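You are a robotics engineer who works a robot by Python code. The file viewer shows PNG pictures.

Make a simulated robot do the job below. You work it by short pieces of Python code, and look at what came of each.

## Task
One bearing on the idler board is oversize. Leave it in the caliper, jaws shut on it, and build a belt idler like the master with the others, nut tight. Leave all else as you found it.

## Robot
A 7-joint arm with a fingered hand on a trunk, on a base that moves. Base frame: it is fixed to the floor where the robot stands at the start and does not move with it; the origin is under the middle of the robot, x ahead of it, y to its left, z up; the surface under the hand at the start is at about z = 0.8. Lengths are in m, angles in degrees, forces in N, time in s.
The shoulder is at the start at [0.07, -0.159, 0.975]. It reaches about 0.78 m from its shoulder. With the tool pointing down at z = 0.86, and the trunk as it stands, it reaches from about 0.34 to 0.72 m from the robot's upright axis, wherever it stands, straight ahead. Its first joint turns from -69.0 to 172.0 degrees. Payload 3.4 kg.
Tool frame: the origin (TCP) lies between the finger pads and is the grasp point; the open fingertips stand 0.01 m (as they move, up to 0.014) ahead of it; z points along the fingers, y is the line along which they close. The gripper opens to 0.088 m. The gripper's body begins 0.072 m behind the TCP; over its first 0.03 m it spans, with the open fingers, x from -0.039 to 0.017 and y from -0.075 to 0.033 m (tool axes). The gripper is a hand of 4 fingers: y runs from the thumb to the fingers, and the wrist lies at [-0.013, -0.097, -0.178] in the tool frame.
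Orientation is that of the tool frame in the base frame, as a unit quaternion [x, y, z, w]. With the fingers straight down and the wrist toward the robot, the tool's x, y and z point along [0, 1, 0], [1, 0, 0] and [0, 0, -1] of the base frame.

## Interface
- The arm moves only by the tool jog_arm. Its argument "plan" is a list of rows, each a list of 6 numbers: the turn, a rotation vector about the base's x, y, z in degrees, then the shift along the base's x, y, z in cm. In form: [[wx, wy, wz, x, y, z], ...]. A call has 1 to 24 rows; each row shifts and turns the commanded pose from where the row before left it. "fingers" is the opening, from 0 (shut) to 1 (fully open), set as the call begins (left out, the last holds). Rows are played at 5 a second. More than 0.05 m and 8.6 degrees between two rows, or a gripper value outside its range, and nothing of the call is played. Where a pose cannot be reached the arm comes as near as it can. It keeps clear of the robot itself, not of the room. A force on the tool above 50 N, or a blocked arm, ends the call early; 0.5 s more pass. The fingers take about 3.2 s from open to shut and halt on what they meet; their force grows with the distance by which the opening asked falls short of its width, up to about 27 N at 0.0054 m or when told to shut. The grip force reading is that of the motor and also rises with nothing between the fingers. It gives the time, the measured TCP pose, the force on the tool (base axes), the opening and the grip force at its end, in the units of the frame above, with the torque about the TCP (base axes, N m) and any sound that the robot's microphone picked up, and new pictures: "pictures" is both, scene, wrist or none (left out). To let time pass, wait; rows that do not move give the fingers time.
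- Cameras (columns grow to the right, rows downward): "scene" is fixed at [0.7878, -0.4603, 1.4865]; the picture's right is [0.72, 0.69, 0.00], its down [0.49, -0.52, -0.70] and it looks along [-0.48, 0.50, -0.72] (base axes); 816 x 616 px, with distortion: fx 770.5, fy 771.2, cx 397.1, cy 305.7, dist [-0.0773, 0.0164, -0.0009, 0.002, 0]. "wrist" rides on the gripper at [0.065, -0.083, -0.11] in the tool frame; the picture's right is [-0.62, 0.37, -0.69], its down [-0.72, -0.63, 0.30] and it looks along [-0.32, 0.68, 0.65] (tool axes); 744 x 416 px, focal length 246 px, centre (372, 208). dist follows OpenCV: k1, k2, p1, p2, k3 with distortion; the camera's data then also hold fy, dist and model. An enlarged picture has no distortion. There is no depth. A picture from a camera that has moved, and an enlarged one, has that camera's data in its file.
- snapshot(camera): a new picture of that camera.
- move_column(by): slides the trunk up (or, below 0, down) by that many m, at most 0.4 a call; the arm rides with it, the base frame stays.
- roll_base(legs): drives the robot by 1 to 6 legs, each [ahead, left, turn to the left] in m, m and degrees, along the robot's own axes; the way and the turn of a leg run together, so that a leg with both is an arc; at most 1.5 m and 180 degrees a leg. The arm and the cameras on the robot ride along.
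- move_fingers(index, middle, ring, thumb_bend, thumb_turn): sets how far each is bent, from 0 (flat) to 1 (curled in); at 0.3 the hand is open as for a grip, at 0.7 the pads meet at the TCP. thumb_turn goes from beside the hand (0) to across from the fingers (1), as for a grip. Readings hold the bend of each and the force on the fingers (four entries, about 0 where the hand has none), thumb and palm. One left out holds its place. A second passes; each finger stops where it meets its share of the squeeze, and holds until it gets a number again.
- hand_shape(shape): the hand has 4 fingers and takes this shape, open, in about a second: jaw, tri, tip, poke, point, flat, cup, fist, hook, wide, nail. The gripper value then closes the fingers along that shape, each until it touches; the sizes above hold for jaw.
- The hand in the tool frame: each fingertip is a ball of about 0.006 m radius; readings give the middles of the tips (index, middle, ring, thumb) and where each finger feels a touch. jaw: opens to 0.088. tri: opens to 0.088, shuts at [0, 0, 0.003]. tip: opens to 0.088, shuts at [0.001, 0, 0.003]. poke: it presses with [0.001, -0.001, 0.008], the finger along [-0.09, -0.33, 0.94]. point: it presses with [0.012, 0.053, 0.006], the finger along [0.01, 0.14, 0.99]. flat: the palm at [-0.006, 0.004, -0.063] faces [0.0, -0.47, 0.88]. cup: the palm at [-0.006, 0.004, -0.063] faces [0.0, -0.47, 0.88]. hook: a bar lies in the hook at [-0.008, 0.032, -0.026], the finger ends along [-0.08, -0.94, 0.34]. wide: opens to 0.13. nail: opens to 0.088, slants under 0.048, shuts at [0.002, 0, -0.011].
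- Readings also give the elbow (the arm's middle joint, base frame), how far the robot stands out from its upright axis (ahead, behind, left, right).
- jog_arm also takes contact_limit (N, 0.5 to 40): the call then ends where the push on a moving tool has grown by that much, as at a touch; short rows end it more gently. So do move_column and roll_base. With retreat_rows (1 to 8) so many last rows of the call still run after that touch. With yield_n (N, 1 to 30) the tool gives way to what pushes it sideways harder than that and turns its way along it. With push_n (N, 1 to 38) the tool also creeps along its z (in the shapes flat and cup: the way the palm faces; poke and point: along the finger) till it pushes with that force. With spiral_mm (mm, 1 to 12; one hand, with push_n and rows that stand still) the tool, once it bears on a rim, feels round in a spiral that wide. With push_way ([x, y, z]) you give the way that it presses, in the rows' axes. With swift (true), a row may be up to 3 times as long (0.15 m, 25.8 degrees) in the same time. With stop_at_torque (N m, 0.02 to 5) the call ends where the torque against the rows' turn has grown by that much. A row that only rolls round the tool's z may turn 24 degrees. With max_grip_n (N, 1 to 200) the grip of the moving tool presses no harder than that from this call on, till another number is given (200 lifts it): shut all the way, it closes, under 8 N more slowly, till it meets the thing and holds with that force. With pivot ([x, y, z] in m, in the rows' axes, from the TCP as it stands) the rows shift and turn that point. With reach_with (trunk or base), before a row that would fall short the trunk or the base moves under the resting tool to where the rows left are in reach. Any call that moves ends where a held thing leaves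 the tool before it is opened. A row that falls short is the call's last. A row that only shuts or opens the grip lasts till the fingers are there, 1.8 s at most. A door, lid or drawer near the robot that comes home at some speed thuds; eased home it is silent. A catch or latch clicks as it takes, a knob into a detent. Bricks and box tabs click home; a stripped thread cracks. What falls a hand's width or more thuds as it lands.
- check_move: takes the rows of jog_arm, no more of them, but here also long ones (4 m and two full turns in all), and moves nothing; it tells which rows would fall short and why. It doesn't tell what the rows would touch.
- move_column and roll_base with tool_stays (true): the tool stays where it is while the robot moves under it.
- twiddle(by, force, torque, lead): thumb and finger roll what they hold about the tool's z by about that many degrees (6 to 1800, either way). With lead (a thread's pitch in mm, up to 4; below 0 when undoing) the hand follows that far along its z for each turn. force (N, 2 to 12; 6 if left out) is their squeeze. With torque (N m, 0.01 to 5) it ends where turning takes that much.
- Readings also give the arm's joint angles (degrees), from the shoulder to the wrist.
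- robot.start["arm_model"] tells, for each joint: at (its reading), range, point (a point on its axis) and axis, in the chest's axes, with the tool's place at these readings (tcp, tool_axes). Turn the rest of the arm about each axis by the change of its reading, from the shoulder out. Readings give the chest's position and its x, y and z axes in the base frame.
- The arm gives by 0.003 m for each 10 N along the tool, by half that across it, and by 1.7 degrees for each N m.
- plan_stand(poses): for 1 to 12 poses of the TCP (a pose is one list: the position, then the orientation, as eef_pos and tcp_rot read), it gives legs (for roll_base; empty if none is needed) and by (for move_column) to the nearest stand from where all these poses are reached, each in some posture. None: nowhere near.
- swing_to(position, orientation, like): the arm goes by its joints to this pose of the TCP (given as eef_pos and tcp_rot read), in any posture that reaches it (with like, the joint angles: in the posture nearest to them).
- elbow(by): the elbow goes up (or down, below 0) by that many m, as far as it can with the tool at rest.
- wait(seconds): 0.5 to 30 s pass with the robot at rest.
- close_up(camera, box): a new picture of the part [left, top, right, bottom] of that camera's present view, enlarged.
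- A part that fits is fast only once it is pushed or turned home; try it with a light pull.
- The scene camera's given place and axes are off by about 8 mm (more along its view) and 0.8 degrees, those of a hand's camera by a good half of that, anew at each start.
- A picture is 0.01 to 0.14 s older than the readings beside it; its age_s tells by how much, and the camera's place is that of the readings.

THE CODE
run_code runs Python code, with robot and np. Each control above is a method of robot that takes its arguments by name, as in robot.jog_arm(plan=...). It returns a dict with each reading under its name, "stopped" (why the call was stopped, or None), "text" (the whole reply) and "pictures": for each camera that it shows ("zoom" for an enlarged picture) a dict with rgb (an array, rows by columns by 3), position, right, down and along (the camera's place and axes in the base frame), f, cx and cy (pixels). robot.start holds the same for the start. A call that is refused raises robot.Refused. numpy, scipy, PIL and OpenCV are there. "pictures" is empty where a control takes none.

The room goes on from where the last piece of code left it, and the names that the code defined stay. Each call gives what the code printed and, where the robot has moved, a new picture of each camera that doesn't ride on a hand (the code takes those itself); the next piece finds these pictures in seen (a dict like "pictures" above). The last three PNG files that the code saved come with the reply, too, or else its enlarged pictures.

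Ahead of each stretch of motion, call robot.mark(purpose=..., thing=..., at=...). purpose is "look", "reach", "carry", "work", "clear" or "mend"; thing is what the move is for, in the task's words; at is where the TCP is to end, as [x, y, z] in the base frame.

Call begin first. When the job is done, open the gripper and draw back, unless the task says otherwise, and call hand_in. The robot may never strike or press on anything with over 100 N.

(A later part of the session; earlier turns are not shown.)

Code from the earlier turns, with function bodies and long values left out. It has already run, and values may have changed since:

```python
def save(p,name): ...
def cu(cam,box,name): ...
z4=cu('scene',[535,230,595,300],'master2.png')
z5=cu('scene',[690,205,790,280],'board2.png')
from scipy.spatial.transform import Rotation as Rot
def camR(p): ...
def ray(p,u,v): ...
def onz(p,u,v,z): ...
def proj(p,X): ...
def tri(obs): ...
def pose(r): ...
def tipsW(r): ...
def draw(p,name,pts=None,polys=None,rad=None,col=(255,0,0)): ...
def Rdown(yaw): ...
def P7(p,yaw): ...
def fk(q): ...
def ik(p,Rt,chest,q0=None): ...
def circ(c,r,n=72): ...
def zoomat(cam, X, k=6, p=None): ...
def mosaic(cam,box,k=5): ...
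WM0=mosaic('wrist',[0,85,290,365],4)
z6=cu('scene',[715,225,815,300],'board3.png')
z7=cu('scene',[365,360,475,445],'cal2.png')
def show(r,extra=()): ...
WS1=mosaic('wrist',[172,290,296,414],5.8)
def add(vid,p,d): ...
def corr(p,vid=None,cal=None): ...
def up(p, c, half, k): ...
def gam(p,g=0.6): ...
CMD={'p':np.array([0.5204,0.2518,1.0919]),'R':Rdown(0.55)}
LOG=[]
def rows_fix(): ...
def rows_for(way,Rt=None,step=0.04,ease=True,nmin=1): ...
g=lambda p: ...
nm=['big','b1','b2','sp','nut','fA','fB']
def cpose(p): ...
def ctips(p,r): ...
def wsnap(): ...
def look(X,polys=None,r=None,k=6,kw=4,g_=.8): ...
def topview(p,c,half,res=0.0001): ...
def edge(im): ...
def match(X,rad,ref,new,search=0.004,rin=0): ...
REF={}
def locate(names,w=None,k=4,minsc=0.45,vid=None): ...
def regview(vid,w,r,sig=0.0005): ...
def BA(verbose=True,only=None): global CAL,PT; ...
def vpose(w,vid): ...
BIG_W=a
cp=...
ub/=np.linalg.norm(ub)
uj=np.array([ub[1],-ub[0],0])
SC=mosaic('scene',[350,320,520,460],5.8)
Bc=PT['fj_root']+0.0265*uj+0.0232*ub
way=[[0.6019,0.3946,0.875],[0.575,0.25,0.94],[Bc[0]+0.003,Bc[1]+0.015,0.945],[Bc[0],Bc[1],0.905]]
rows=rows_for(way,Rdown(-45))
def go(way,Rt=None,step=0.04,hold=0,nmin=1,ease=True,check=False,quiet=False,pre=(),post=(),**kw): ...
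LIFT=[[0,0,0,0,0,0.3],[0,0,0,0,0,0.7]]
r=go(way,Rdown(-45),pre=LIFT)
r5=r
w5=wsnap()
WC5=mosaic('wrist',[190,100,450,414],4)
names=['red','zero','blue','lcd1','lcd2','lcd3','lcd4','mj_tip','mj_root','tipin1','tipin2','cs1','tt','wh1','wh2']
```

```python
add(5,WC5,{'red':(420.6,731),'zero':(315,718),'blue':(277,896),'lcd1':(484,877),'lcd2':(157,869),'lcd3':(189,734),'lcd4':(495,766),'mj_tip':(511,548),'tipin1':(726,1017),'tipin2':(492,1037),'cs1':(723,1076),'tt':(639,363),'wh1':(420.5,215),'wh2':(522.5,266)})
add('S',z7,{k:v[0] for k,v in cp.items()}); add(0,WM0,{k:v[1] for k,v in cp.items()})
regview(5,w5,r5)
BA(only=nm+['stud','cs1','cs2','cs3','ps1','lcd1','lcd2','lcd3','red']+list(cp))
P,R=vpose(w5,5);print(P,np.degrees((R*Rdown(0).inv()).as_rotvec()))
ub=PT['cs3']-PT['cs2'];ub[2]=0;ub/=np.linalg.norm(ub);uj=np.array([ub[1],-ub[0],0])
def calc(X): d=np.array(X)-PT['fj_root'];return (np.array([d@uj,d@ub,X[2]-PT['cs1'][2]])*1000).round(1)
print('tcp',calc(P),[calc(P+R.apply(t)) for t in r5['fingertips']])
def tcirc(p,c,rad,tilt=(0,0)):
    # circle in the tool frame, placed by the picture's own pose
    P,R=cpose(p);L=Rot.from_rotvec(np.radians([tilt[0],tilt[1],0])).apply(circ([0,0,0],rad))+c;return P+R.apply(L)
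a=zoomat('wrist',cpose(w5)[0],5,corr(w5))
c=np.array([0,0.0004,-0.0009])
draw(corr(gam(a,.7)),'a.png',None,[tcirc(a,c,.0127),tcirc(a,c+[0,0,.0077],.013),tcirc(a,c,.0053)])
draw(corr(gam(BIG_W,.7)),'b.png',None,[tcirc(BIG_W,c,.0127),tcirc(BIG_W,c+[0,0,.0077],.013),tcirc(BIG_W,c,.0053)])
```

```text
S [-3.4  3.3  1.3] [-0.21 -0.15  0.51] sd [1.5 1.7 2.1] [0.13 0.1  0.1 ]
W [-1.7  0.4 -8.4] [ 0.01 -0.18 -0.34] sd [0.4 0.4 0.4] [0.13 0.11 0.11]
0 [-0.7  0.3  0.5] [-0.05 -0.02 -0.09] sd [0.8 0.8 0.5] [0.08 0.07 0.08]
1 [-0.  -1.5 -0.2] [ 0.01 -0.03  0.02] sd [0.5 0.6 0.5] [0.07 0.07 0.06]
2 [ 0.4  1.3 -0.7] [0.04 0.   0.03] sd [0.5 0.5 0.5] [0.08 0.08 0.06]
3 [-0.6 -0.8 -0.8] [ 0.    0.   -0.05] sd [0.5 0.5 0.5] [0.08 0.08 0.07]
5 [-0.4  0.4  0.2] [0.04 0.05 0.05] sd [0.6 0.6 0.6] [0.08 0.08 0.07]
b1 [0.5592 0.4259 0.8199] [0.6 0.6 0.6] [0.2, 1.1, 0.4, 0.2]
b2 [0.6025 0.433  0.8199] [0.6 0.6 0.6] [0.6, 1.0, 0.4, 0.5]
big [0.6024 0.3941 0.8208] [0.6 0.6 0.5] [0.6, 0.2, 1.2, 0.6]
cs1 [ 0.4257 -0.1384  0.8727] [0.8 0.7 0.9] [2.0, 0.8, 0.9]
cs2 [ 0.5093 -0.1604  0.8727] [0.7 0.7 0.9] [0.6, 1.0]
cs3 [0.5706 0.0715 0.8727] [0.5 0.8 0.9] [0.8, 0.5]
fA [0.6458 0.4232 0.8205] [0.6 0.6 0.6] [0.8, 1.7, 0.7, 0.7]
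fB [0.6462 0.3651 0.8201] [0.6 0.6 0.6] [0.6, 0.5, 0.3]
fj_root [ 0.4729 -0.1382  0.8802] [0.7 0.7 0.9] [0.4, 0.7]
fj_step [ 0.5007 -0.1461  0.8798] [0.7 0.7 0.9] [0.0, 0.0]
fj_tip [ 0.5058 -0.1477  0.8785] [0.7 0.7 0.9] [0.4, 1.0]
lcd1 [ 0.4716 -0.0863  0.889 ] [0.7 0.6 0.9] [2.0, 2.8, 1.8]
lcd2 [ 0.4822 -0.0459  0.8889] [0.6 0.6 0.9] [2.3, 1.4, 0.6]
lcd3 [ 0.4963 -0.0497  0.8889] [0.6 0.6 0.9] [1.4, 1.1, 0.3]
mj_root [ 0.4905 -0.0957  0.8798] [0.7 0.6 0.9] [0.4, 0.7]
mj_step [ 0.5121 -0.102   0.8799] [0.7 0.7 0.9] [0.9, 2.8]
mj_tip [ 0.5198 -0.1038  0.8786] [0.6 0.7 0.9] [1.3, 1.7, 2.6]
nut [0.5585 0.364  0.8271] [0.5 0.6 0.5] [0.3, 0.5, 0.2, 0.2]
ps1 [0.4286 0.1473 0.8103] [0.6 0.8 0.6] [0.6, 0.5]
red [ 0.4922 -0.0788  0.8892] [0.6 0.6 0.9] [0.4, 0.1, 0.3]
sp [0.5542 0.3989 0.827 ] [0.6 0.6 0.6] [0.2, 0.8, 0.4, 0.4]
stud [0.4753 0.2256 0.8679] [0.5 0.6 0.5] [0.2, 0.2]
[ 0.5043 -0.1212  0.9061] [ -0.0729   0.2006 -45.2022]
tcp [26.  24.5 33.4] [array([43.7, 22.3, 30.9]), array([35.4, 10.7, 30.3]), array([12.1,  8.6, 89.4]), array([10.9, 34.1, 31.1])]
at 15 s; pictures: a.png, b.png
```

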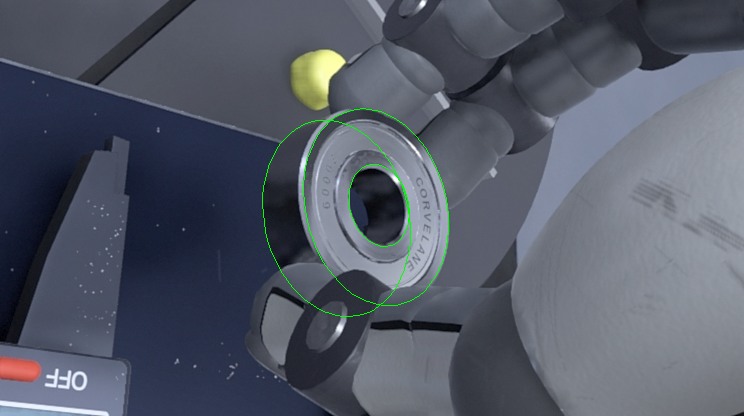

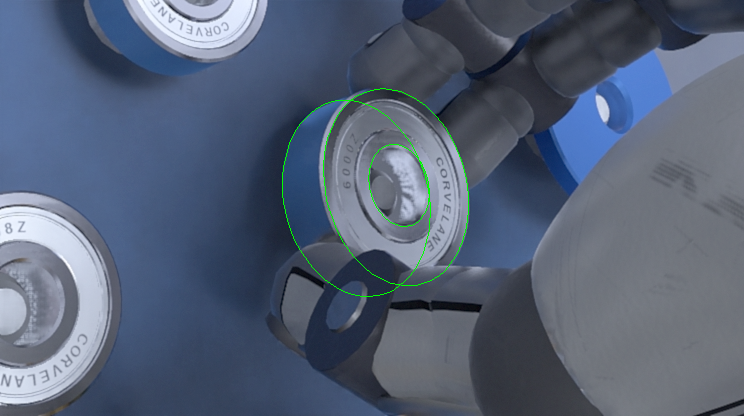

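```python
CMD['p']=vpose(w5,5)[0]
Bc=PT['fj_root']+0.026*uj+0.023*ub
r=go([[Bc[0],Bc[1],0.886]],step=0.005,post=[[0,0,0,0,0,-0.1]]*5,contact_limit=2.5)
for k,rad in dict(red=.005,zero=.005,blue=.005,lcd2=.004,lcd3=.004,mj_tip=.004,cs1=.003,wh1=.007,wh2=.007).items(): REF[k]=(WC5,5,rad,0)
P6=locate(['red','zero','blue','lcd2','lcd3','mj_tip','cs1','wh1','wh2']);print(calc(P6))
a,b=look([Bc[0],Bc[1],0.88],None,None,kw=4,k=6,g_=.65)
```

```text
stopped None; clock 17.1; eef_pos [0.5026, -0.1248, 0.8817]; tcp_rot [0.925, 0.381, -0.001, 0.001]; wrist_force [0.5, 0.6, 2.7]; moment [0.0, -0.01, -0.01]; finger_gap 0.021; grasp_force 8.2; finger forces [5.3, 3.7, 0.1, 0.1, 7.3, 0.0]; fingertips [[0.0071, 0.0163, 0.0024], [-0.0071, 0.0151, 0.0031], [-0.0209, -0.0041, -0.056], [0.0007, -0.0179, 0.0023]]; touch [[0.0061, 0.0134, 0.0044], [-0.0059, 0.0119, 0.0023], None, [0.0002, -0.0125, 0.0024]]; mean force None; 
  read-cmd mm [-1.3 -2.2  0.7] deg [-0.15  0.06 -0.23]
located [ 0.5032 -0.1238  0.8824] minus cmd [-0.7 -1.1  1.4] [('red', 0.87, 0.3), ('zero', 0.97, 1.0), ('blue', 0.9, 0.7), ('lcd2', 0.98, 0.1), ('lcd3', 0.98, 0.5), ('mj_tip', 0.93, 0.5), ('cs1', 0.94, 0.3), ('wh1', 0.98, 0.1), ('wh2', 0.98, 0.3)]
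[25.6 21.7  9.7]
cam pose [ 0.5049 -0.1235  0.8827] [ -0.09   0.09 -45.08] cam-cmd [ 1.  -0.8  1.7]
at 17 s; pictures: scene, a.png, b.png
```

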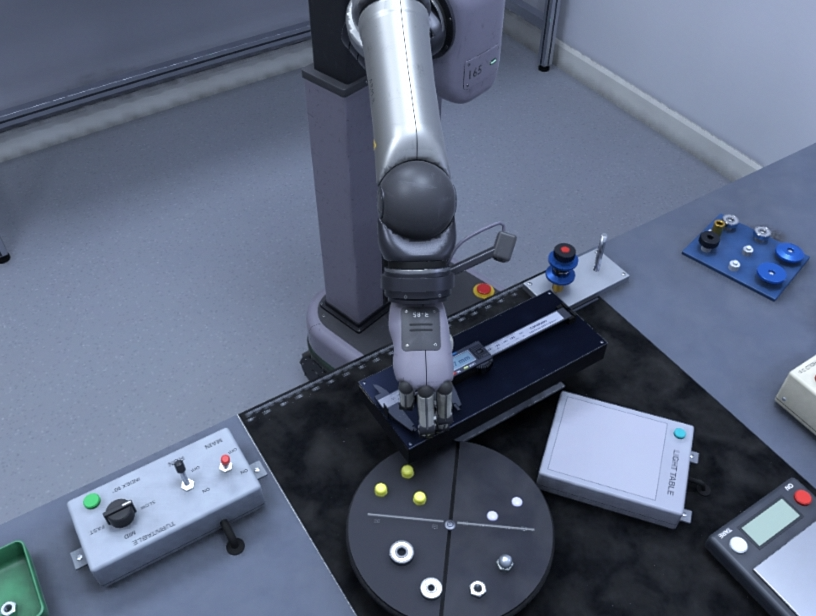

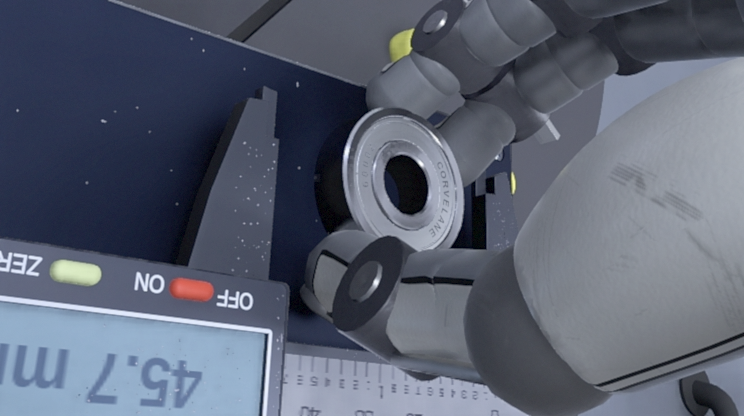

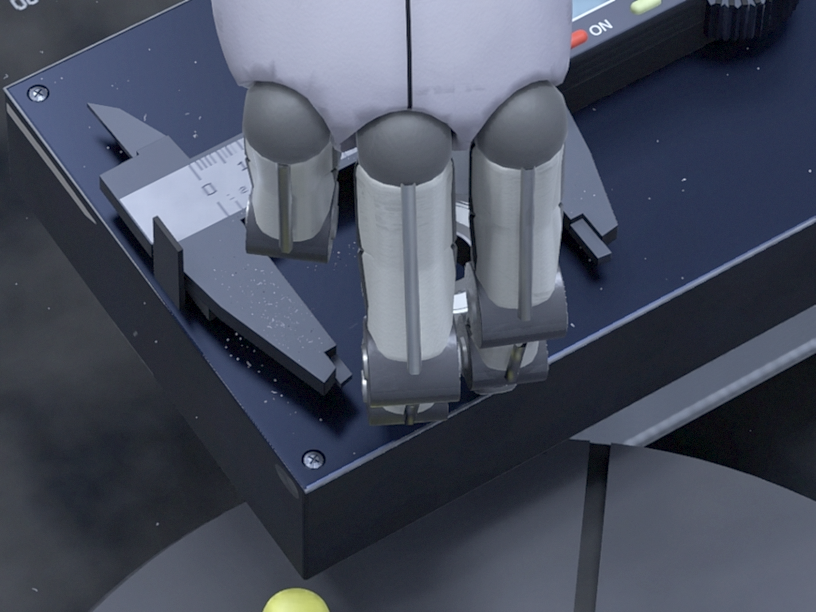

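```python
CMD['p']=P6.copy()
robot.mark(purpose='clear',thing='oversize bearing',at=[float(P6[0]),float(P6[1]),0.908])
r=go([P6],fingers=0.31,hold=1)
a,b=look([Bc[0],Bc[1],0.88],[circ([P6[0],P6[1],0.8807],.0127)],r,kw=4,k=6,g_=.65)
X=onz(corr(SC),793,166,0.8889);print('rear',calc(X))
print('wheel',calc(onz(corr(SC),812,277,0.887)),'jaw',calc(onz(corr(SC),598,370,0.880)))
```

```text
stopped None; clock 18.6; eef_pos [0.5024, -0.1222, 0.8814]; tcp_rot [0.924, 0.382, 0.001, 0.001]; wrist_force [0.2, 0.8, 3.0]; moment [-0.03, -0.07, 0.0]; finger_gap 0.0262; grasp_force 0.0; finger forces [2.8, 0.1, 0.0, 0.0, 0.1, 0.0]; fingertips [[0.0063, 0.0182, 0.0041], [-0.0065, 0.0175, 0.0031], [-0.0209, -0.0041, -0.056], [0.0001, -0.0198, 0.0019]]; touch [[0.0079, 0.019, 0.0104], None, None, None]; mean force [0.01, -0.03, 2.04]; 
  read-cmd mm [-0.8  1.6 -1. ] deg [-0.06 -0.15 -0.08]
cam pose [ 0.5024 -0.1234  0.8829] [ -0.07   0.05 -45.15] cam-cmd [-0.8  0.4  0.4]
rear [ -6.9 108.8  16.2]
wheel [13.9 97.7 14.3] jaw [ 6.7 58.5  7.3]
at 19 s; pictures: scene, a.png, b.png
```

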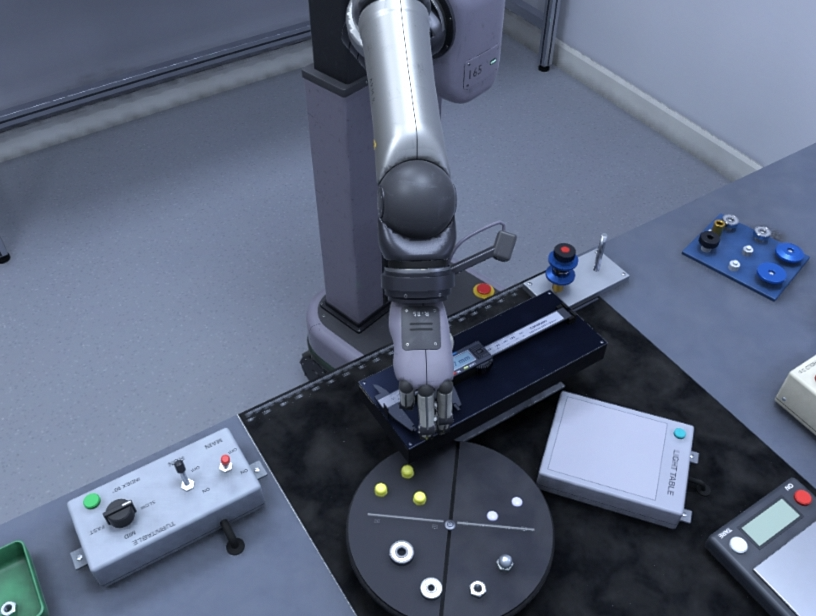

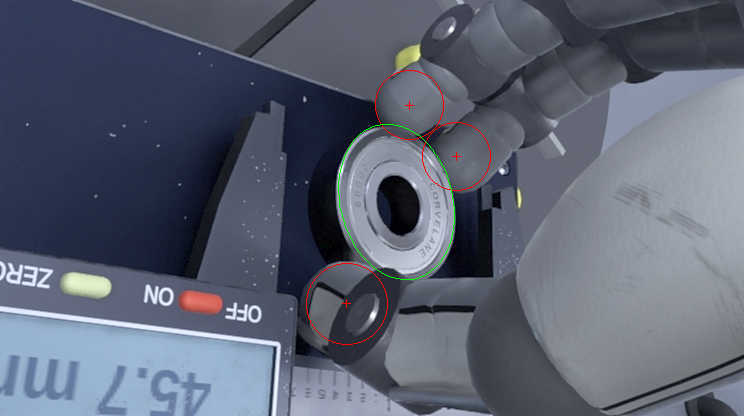

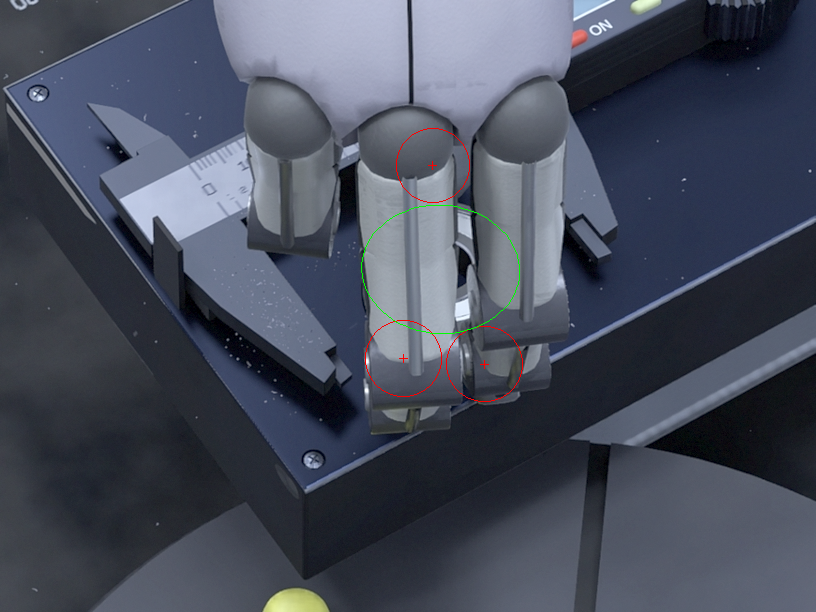

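```python
def calW(a_,b_,z): X=PT['fj_root']+a_/1000*uj+b_/1000*ub; return np.array([X[0],X[1],z])
off=Rdown(-45).apply([0,-0.020,0.0022])
tgt=calW(-4.5,121,0.8884)-off
robot.mark(purpose='reach',thing='caliper slider',at=[float(x) for x in tgt])
p=CMD['p']
r=go([[p[0],p[1],0.918],[tgt[0],tgt[1],0.918],tgt],step=0.02,pre=[[0,0,0,0,0,0.4],[0,0,0,0,0,0.9]])
P7=locate(['red','zero','blue','lcd2','lcd3','cs1','wh1','wh2']);print(calc(P7),[calc(P7+Rdown(-45).apply(t)) for t in r['fingertips']])
a,b=look(calW(5,85,0.885),None,None,kw=2.5,k=4,g_=.65)
```

```text
stopped None; clock 21.2; eef_pos [0.5122, -0.0346, 0.8896]; tcp_rot [0.925, 0.381, 0.0, -0.001]; wrist_force [0.0, -1.1, 2.2]; moment [0.05, 0.04, 0.01]; finger_gap 0.029; grasp_force 0.1; finger forces [0.0, 0.0, 0.0, 0.0, 2.4, 0.1]; fingertips [[0.0073, 0.0194, 0.0033], [-0.0071, 0.0198, 0.0027], [-0.0215, -0.0062, -0.0478], [0.0001, -0.0198, 0.0019]]; touch [None, None, None, [0.004, -0.0218, 0.0097]]; mean force None; 
  read-cmd mm [-1.4 -0.4 -1. ] deg [ 0.11  0.04 -0.23]
skip red 0.14
skip zero 0.17
skip blue 0.34
skip lcd2 0.21
skip lcd3 0.28
located [ 0.5126 -0.0348  0.8902] minus cmd [-1.  -0.6 -0.4] [('cs1', 0.76, 0.6), ('wh1', 0.9, 0.4), ('wh2', 0.88, 0.3)]
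[ 12.  110.1  17.5] [array([ 32.4, 106.6,  14.2]), array([25.5, 94. , 14.8]), array([-4.2, 94.6, 65.3]), array([ -5.1, 120.1,  15.6])]
cam pose [ 0.5127 -0.0349  0.8892] [  0.04   0.14 -45.18] cam-cmd [-0.9 -0.7 -1.4]
at 21 s; pictures: scene, a.png, b.png
```

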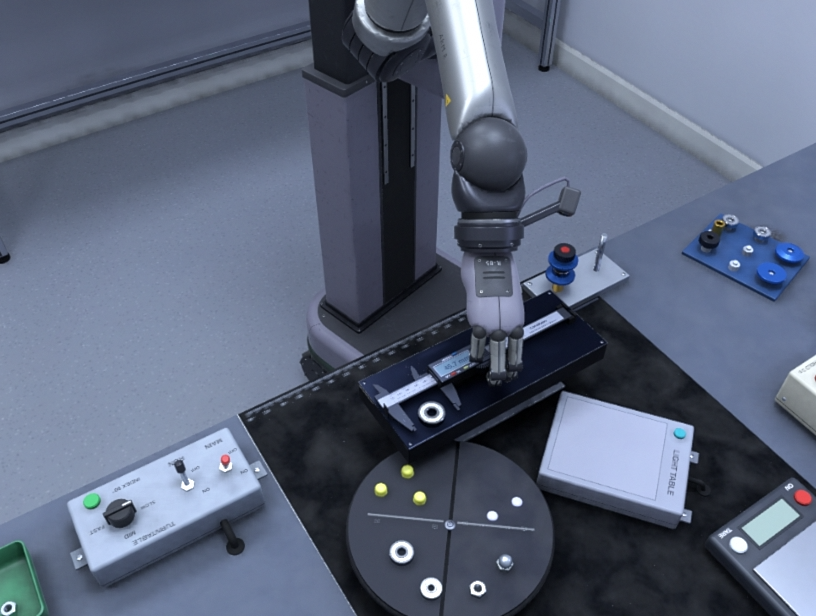

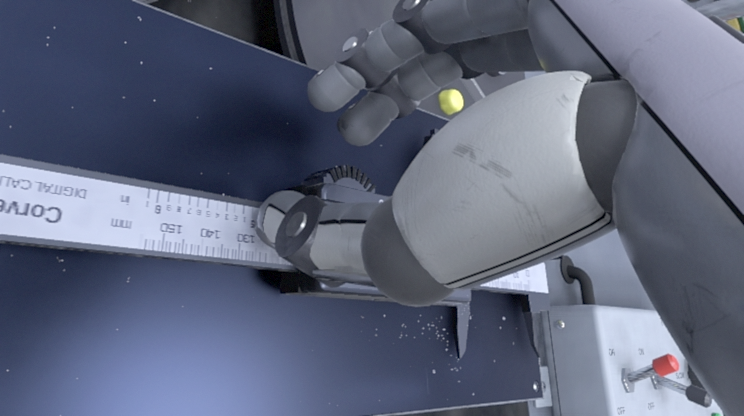

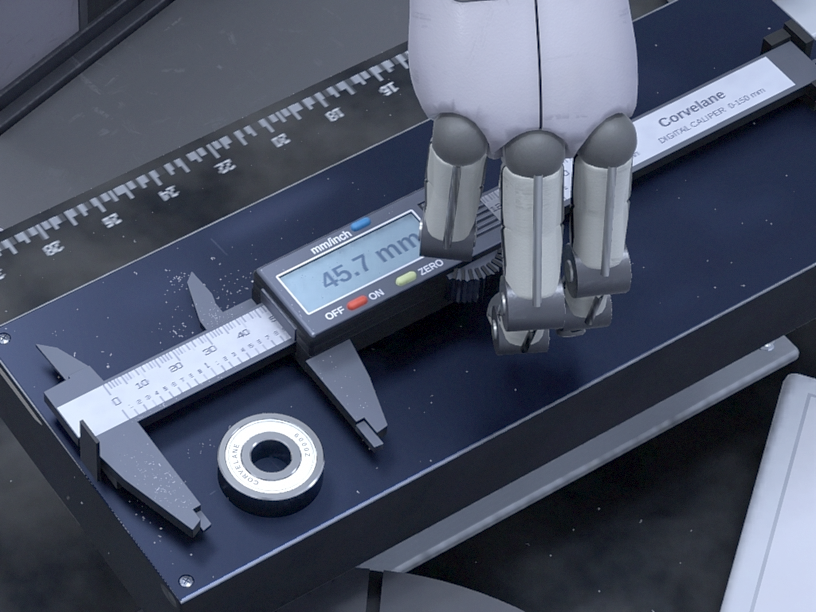

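```python
print('bearing',calc(onz(corr(b),271,456,0.8807)))
CMD['p']=P7.copy()
end=P7-0.026*ub+[0,0,0.001]
robot.mark(purpose='work',thing='caliper jaws',at=[float(x) for x in end])
rowu=lambda mm,z=0:[0,0,0,float(-ub[0]*mm/10),float(-ub[1]*mm/10),z/10]
plan=[rowu(1.5,1.4)]+[rowu(3.3)]*6+[rowu(1.0)]*7
r=robot.jog_arm(plan=plan,contact_limit=6); show(r,['touch'])
CMD['p']=np.array(r['eef_pos'])
a,b=look(calW(10,45,0.885),None,None,kw=2.5,k=5,g_=.65); print(calc(r['eef_pos']))
```

```text
bearing [26.1 21.6  8. ]
stopped None; clock 24.5; eef_pos [0.5057, -0.0608, 0.8908]; tcp_rot [0.925, 0.381, -0.001, 0.0]; wrist_force [1.1, 3.0, -0.9]; moment [0.02, 0.02, -0.05]; finger_gap 0.0257; grasp_force 0.1; finger forces [0.0, 0.0, 0.0, 0.0, 2.7, 0.1]; fingertips [[0.0075, 0.0184, 0.0039], [-0.0071, 0.0198, 0.0027], [-0.0215, -0.0062, -0.0478], [0.0005, -0.021, 0.0033]]; touch [None, None, None, [-0.0032, -0.0189, 0.0032]]; 
cam pose [ 0.5055 -0.0605  0.8913] [ -0.02   0.15 -45.23] cam-cmd [-0.2  0.3  0.5]
[12.  83.2 18.1]
at 25 s; pictures: scene, a.png, b.png
```

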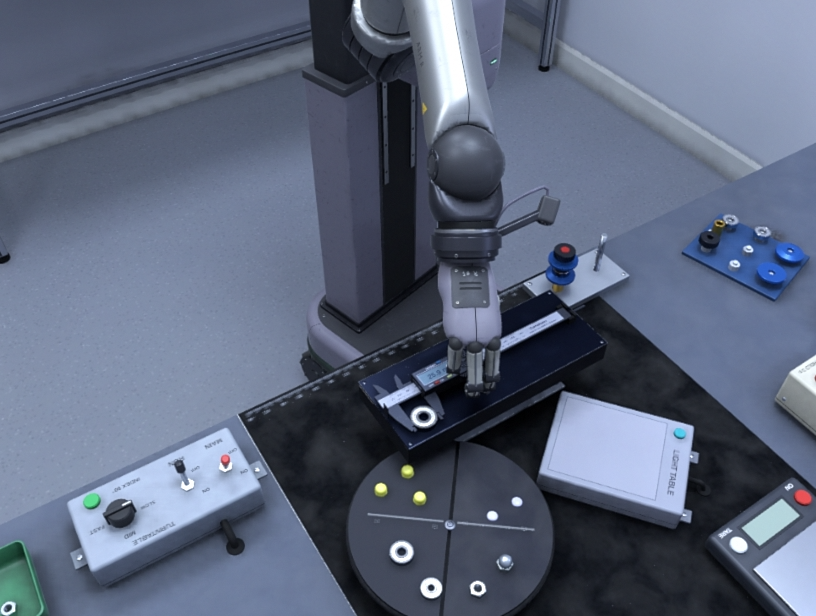

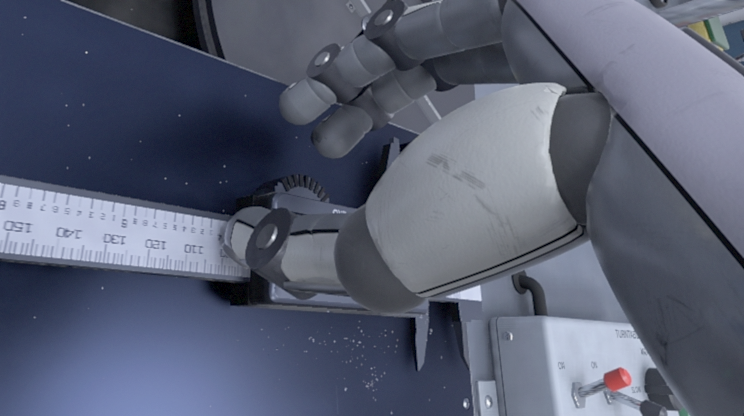

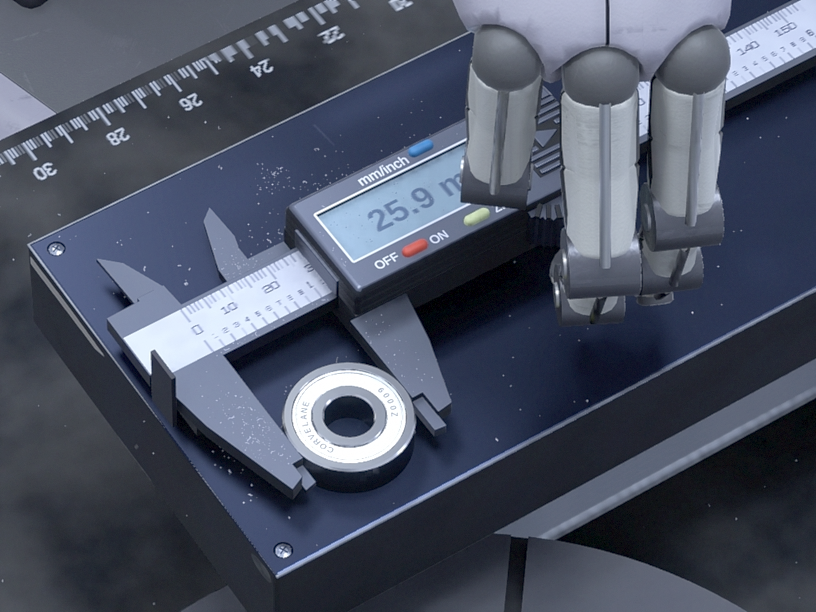

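```python
m=PT['mred'];z0=PT['ps1'][2];print(m,z0,PT['stud'])
def st(c,L): return [circ([c[0],c[1],z],r_) for z,r_ in L]
L=[(z0,.0065),(z0+.022,.0175),(z0+.0245,.0175),(z0+.028,.011),(z0+.035,.011),(z0+.0455,.0175),(z0+.048,.0175),(z0+.051,.013),(z0+.061,.013)]
draw(corr(gam(z4,.7)),'a.png',None,st(m,L)+st(PT['stud'],[(z0,.004),(PT['stud'][2]-.0008,.004),(PT['stud'][2]-.009,.004)]))
zb=0.805
draw(corr(gam(z5,.7)),'b.png',None,st(PT['sp'],[(zb,.0065),(PT['sp'][2],.0065)])+st(PT['nut'],[(zb,.006),(zb+.008,.006),(PT['nut'][2]-.010,.013),(PT['nut'][2],.013)])+st(PT['post'],[(zb,.0065),(zb+.008,.0065)]))
draw(corr(gam(z6,.7)),'c.png',None,st(PT['fA'],[(PT['fA'][2],.0045),(PT['fA'][2]-.0035,.0175),(PT['fA'][2]-.006,.0175)])+st(PT['fB'],[(PT['fB'][2],.0175),(PT['fB'][2]-.0025,.0175)]))
```

```text
[0.4589 0.164  0.8747] 0.8103114294885606 [0.4753 0.2256 0.8679]
at 25 s; pictures: a.png, b.png, c.png
```

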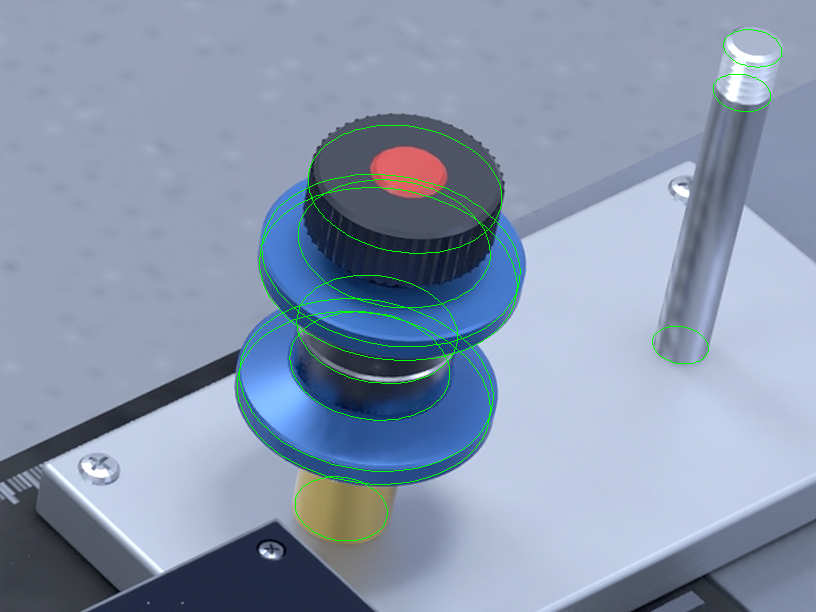

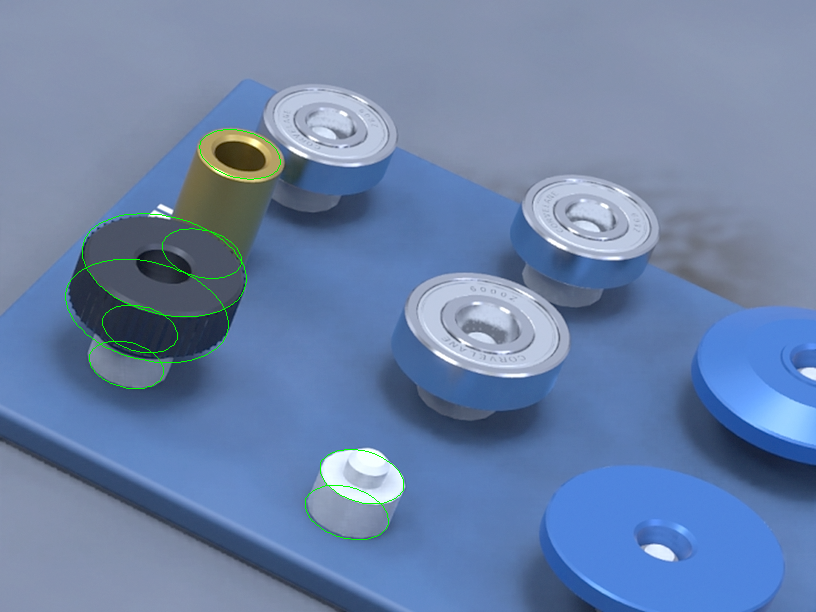

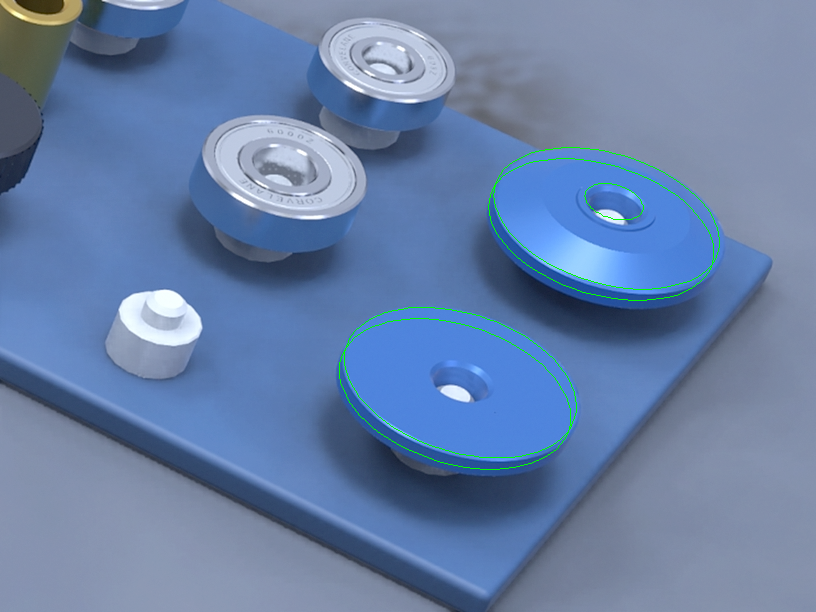

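```python
YAW=10;RY=Rdown(YAW)
CMD['p']=np.array([0.5054,-0.0612,0.8912])
tgt=PT['sp']+[0,0,-0.002]-RY.apply([0,0.0005,0])
way=[[CMD['p'][0]+0.002,CMD['p'][1]+0.008,0.925],[0.540,0.20,0.915],[tgt[0],tgt[1],0.885],[tgt[0],tgt[1],0.85]]
robot.mark(purpose='reach',thing='spacer',at=[float(x) for x in tgt])
r=go(way,RY,pre=[rowu(-3,4)],fingers=0.24); r8=r; w8=wsnap()
P8=locate(['b1','b2','sp','nut','fA','fB'],vid=8)
a,b=look(PT['sp']+[0,0,0.008],[circ(PT['sp'],.0065)],r,kw=3)
print(r['joint angles'])
```

```text
stopped None; clock 28.0; eef_pos [0.5559, 0.4006, 0.8486]; tcp_rot [0.644, 0.765, 0.002, 0.001]; wrist_force [-0.4, 0.3, 0.1]; moment [-0.03, -0.01, 0.01]; finger_gap 0.0206; grasp_force 0.1; finger forces [0.0, 0.1, 0.0, 0.0, 0.0, 0.0]; fingertips [[0.0072, 0.017, 0.0028], [-0.0069, 0.0159, 0.0034], [-0.0215, -0.0062, -0.0478], [0.0008, -0.017, 0.0029]]; touch None; mean force None; 
  read-cmd mm [ 2.2  1.8 -1.4] deg [ 0.1  -0.24 -0.18]
skip nut 0.31
skip fB 0.28
located [0.5551 0.4002 0.849 ] minus cmd [ 1.4  1.3 -1. ] [('b1', 0.75, 0.3), ('b2', 0.73, 0.4), ('sp', 0.68, 0.4), ('fA', 0.88, 0.6)]
cam pose [0.5561 0.4    0.8501] [-0.14 -0.07  9.78] cam-cmd [2.4 1.2 0.1]
[150.3, -9.7, 11.4, 100.8, -6.6, -11.3, 12.3]
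at 28 s; pictures: scene, a.png, b.png
```

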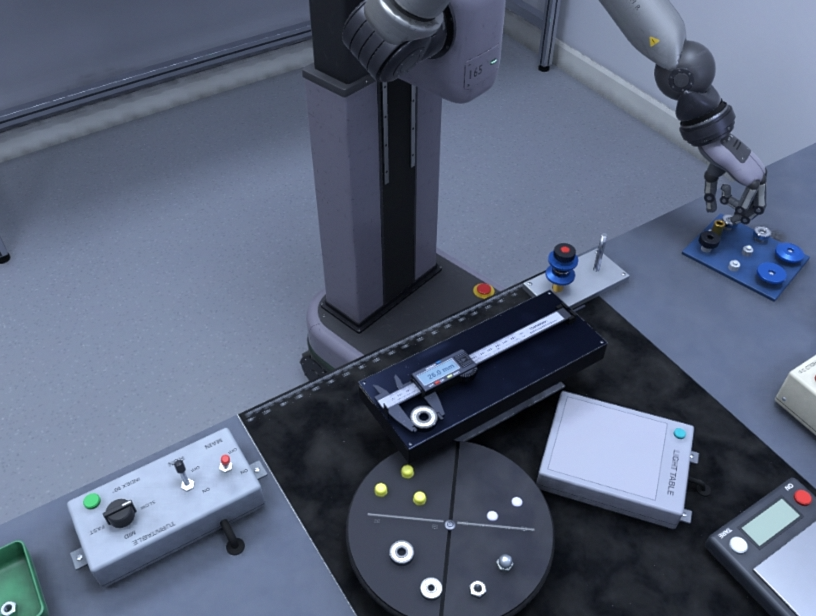

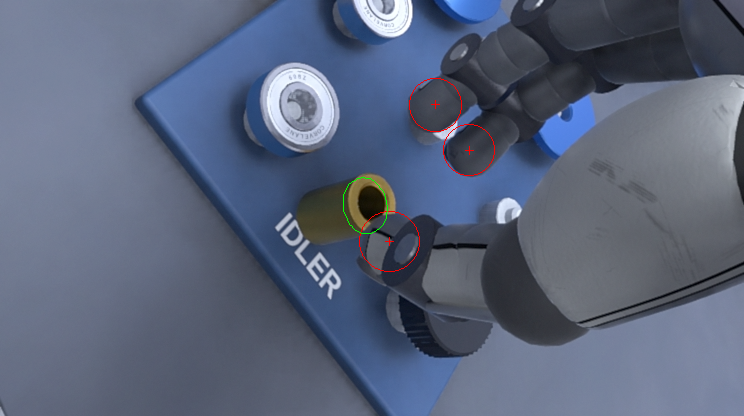

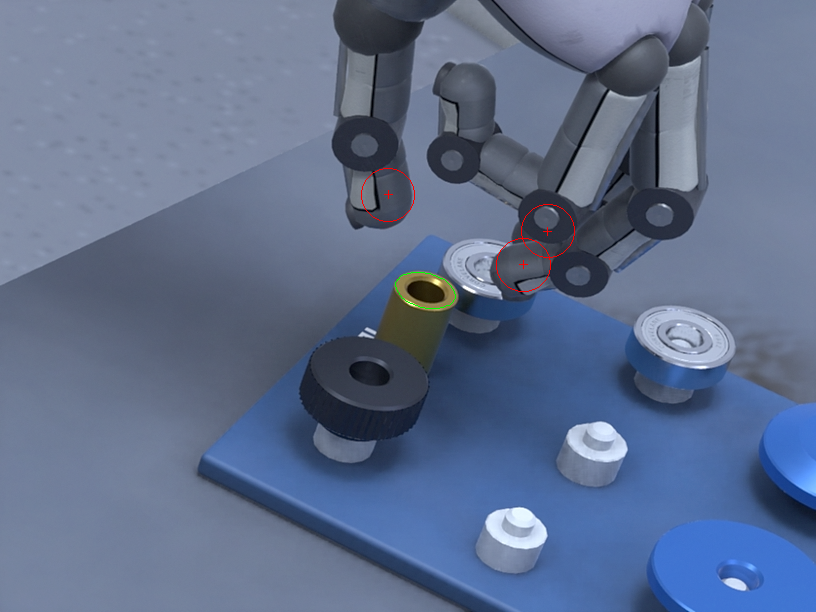

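```python
regview(8,w8,r8)
CMD['p']=P8.copy()
r=go([tgt],step=0.008)
P=locate(['b1','b2','sp','nut','fA'])
assert np.abs(P-tgt).max()<0.002
CMD['p']=P.copy()
r=go([tgt],fingers=0.0,max_grip_n=8,hold=3)
P9=locate(['b1','b2','nut','fA']); r9=r
a,b=look(PT['sp']+[0,0,-0.005],[circ(PT['sp'],.0065)],None,kw=5)
```

```text
stopped None; clock 29.3; eef_pos [0.5534, 0.3972, 0.824]; tcp_rot [0.644, 0.765, 0.002, 0.0]; wrist_force [0.2, -0.3, -0.8]; moment [0.01, 0.01, 0.01]; finger_gap 0.0206; grasp_force 0.0; finger forces [0.1, 0.0, 0.1, 0.0, 0.0, 0.0]; fingertips [[0.0072, 0.017, 0.0028], [-0.0069, 0.0159, 0.0034], [-0.0215, -0.0062, -0.0478], [0.0008, -0.017, 0.0029]]; touch None; mean force None; 
  read-cmd mm [-0.3 -1.6 -1. ] deg [ 0.18 -0.15 -0.18]
skip nut 0.2
located [0.5533 0.3972 0.8243] minus cmd [-0.4 -1.6 -0.7] [('b1', 0.68, 0.6), ('b2', 0.68, 0.8), ('sp', 0.73, 0.6), ('fA', 0.86, 0.9)]
stopped None; clock 30.6; eef_pos [0.5544, 0.399, 0.8248]; tcp_rot [0.644, 0.765, 0.002, 0.0]; wrist_force [-0.3, 1.5, 0.3]; moment [-0.02, 0.02, 0.0]; finger_gap 0.0067; grasp_force 5.6; finger forces [3.4, 2.3, 0.0, 0.0, 5.5, 0.1]; fingertips [[0.0073, 0.0092, 0.0041], [-0.0068, 0.0081, 0.0035], [-0.021, -0.0057, -0.0504], [-0.001, -0.0113, 0.0014]]; touch [[0.0046, 0.0057, 0.0042], [-0.0038, 0.005, 0.0025], None, [0.0004, -0.0062, 0.0021]]; mean force [-0.01, -0.17, 0.07]; 
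  read-cmd mm [ 0.7  0.2 -0.2] deg [ 0.18 -0.15 -0.18]
skip nut 0.22
located [0.5528 0.3984 0.8257] minus cmd [-0.9 -0.4  0.7] [('b1', 0.62, 0.2), ('b2', 0.65, 0.9), ('fA', 0.86, 0.6)]
cam pose [0.5539 0.3984 0.8265] [-0.07 -0.05  9.71] cam-cmd [ 0.2 -0.4  1.6]
at 31 s; pictures: scene, a.png, b.png
```

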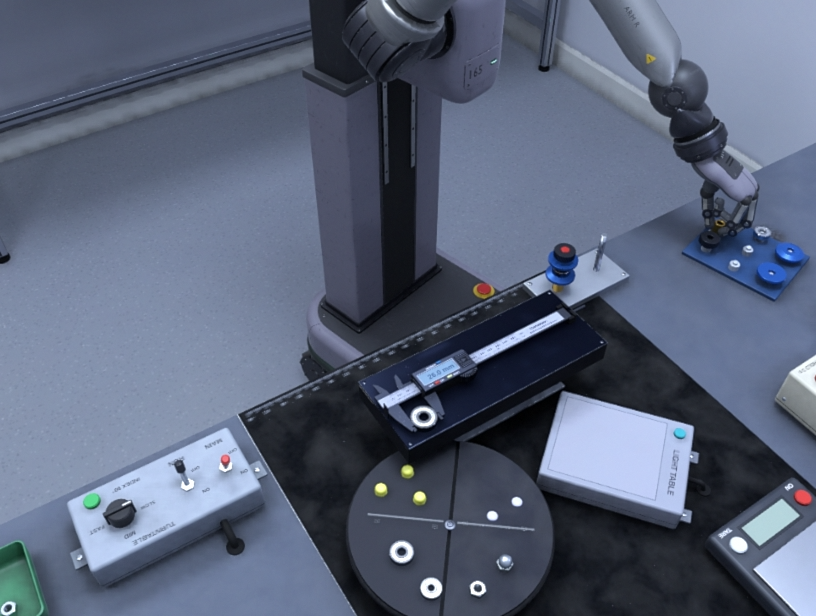

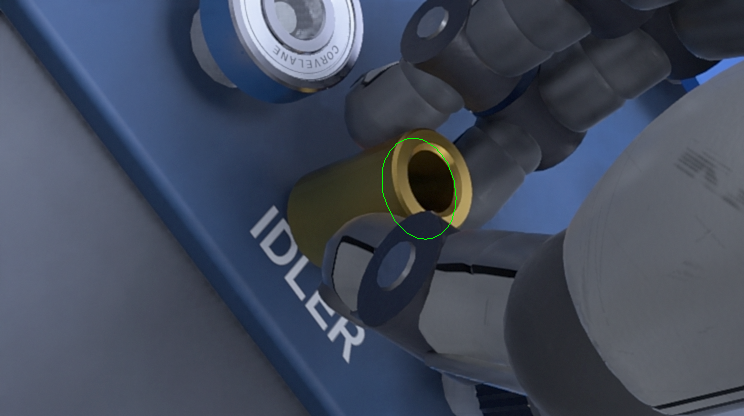

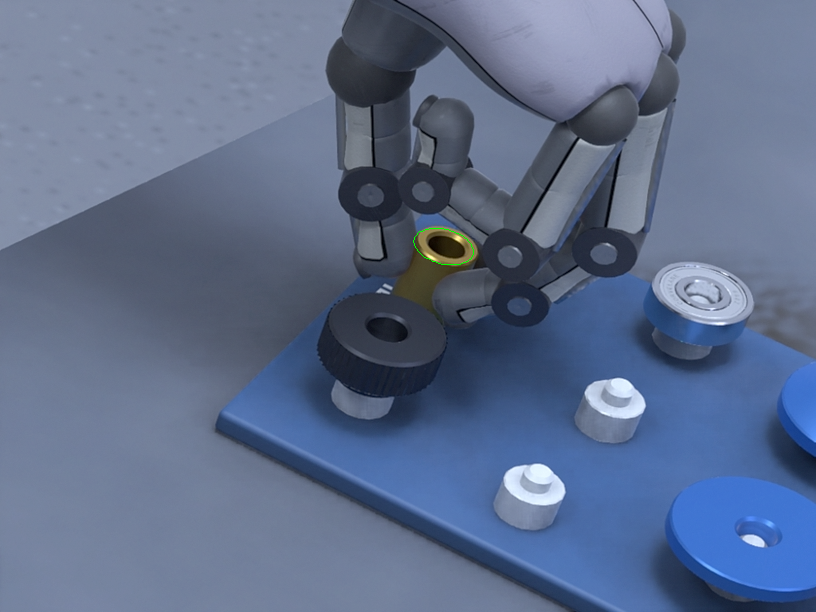

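```python
S=PT['stud'].copy()
CMD['p']=np.array([0.5534,0.3985,0.8256]);p=CMD['p']
robot.mark(purpose='carry',thing='spacer',at=[float(S[0]),float(S[1]),0.831])
r=go([[p[0],p[1],0.885],[S[0]+0.012,S[1]+0.03,0.908],[S[0],S[1],0.896]],pre=LIFT,step=0.035); r10=r; w10=wsnap()
a,b=look(S+[0,0,0.012],[circ(S,.004)],None,kw=5)
save(w10,'w.png');print(r['joint angles'])
```

```text
stopped None; clock 34.9; eef_pos [0.4763, 0.2262, 0.8955]; tcp_rot [0.642, 0.766, 0.0, -0.001]; wrist_force [0.3, -0.4, -1.0]; moment [-0.02, 0.0, 0.0]; finger_gap 0.0067; grasp_force 8.0; finger forces [5.2, 2.9, 0.1, 0.0, 7.4, 0.0]; fingertips [[0.0081, 0.0076, 0.0039], [-0.0073, 0.0085, 0.0035], [-0.0206, -0.0036, -0.0552], [-0.0005, -0.0117, 0.0019]]; touch [[0.0052, 0.0057, 0.0033], [-0.0053, 0.0059, 0.0029], None, [0.0005, -0.0065, 0.0017]]; mean force None; 
  read-cmd mm [ 1.   0.6 -0.5] deg [0.07 0.09 0.07]
cam pose [0.4747 0.2255 0.8965] [-0.07  0.06 10.05] cam-cmd [-0.6 -0.1  0.5]
[146.3, 68.9, 46.2, 120.4, -92.8, -60.3, 40.8]
at 35 s; pictures: scene, a.png, b.png, w.png
```

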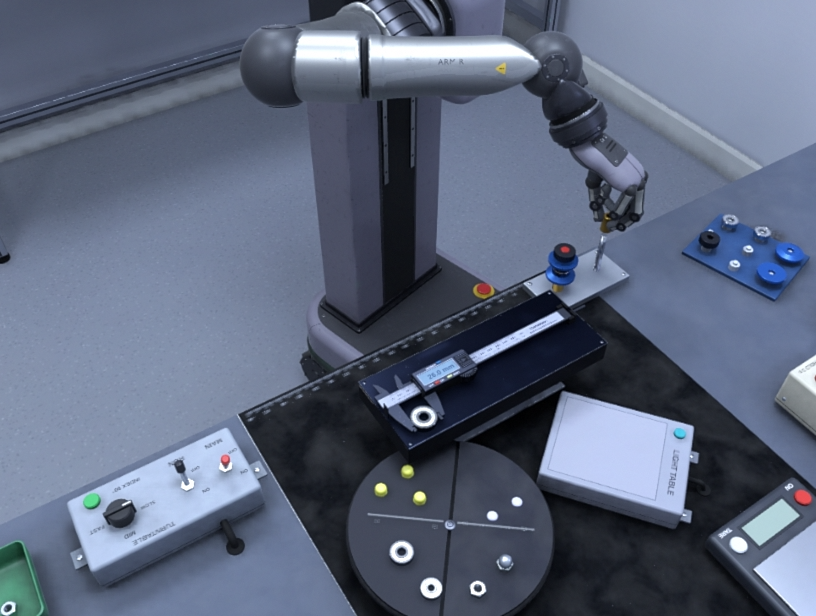

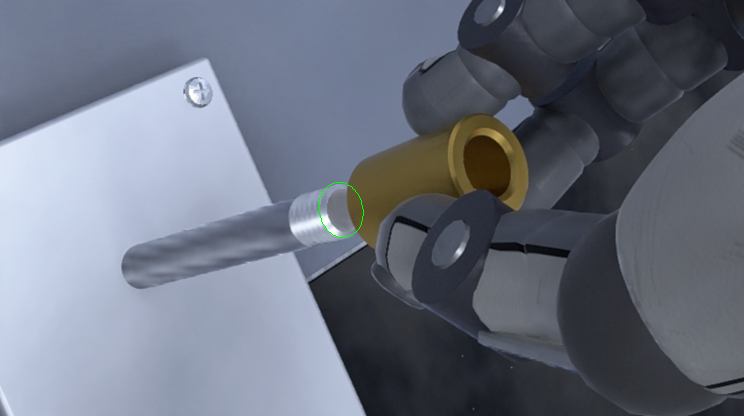

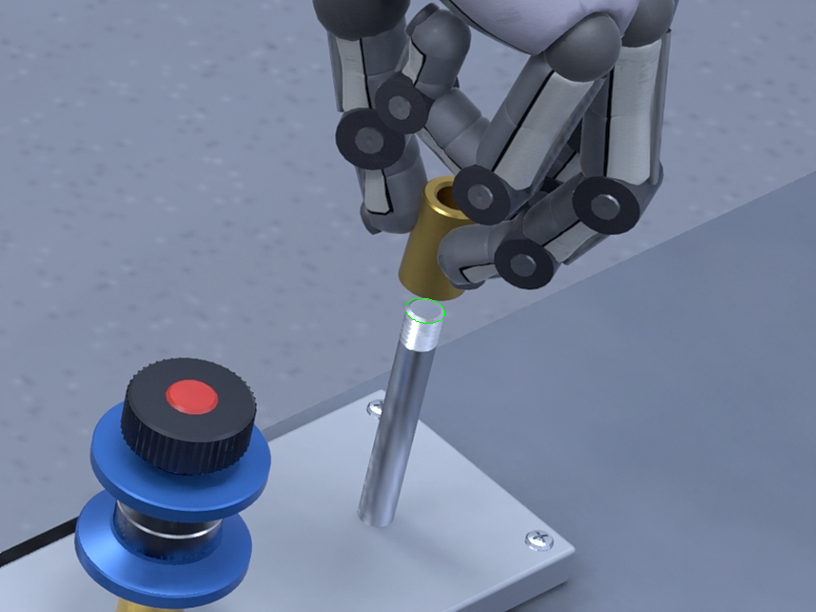

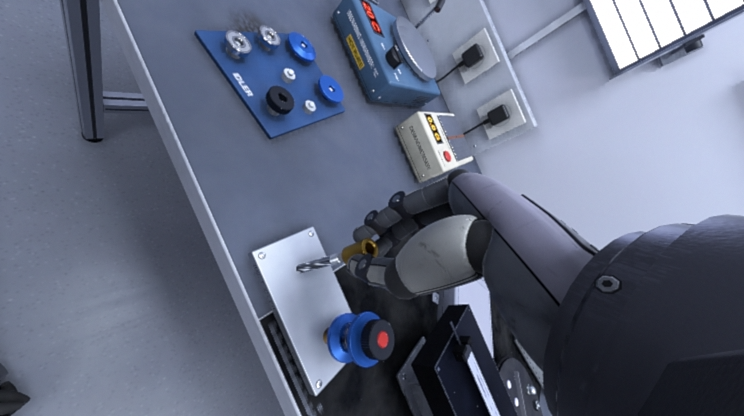

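```python
WS10=mosaic('wrist',[245,220,400,400],5.8); A10,B10=a,b
names=['ps1','ps2','ps3','mred','stud']
draw(corr(WS10),'a.png',[PT[n] for n in names],[circ([S[0],S[1],0.8100],.004)])
for n,rad in zip(names,(.0035,.0035,.0035,.006,.0035)): print(n,proj(corr(WS10),PT[n])[0].round(1), match(PT[n],rad,corr(WS1,1),corr(WS10)))
ua=up(gam(A10,.7),(420,185),(150,100),3);ub_=up(gam(B10,.7),(440,260),(100,100),4)
save(ua,'b.png');save(ub_,'c.png')
```

```text
ps1 [431.5 949.5] (array([433.9589, 956.1148]), np.float32(0.6856477))
ps2 [387.9  81.7] (array([389.1109,  81.4919]), np.float32(0.5778783))
ps3 [101.6 208.2] (array([101.0498, 208.6256]), np.float32(0.6680891))
mred [802.1 691.9] (array([805.1468, 696.0505]), np.float32(0.88300914))
stud [556.2 220.4] (array([585.0486, 222.7988]), np.float32(0.46305555))
at 35 s; pictures: a.png, b.png, c.png
```

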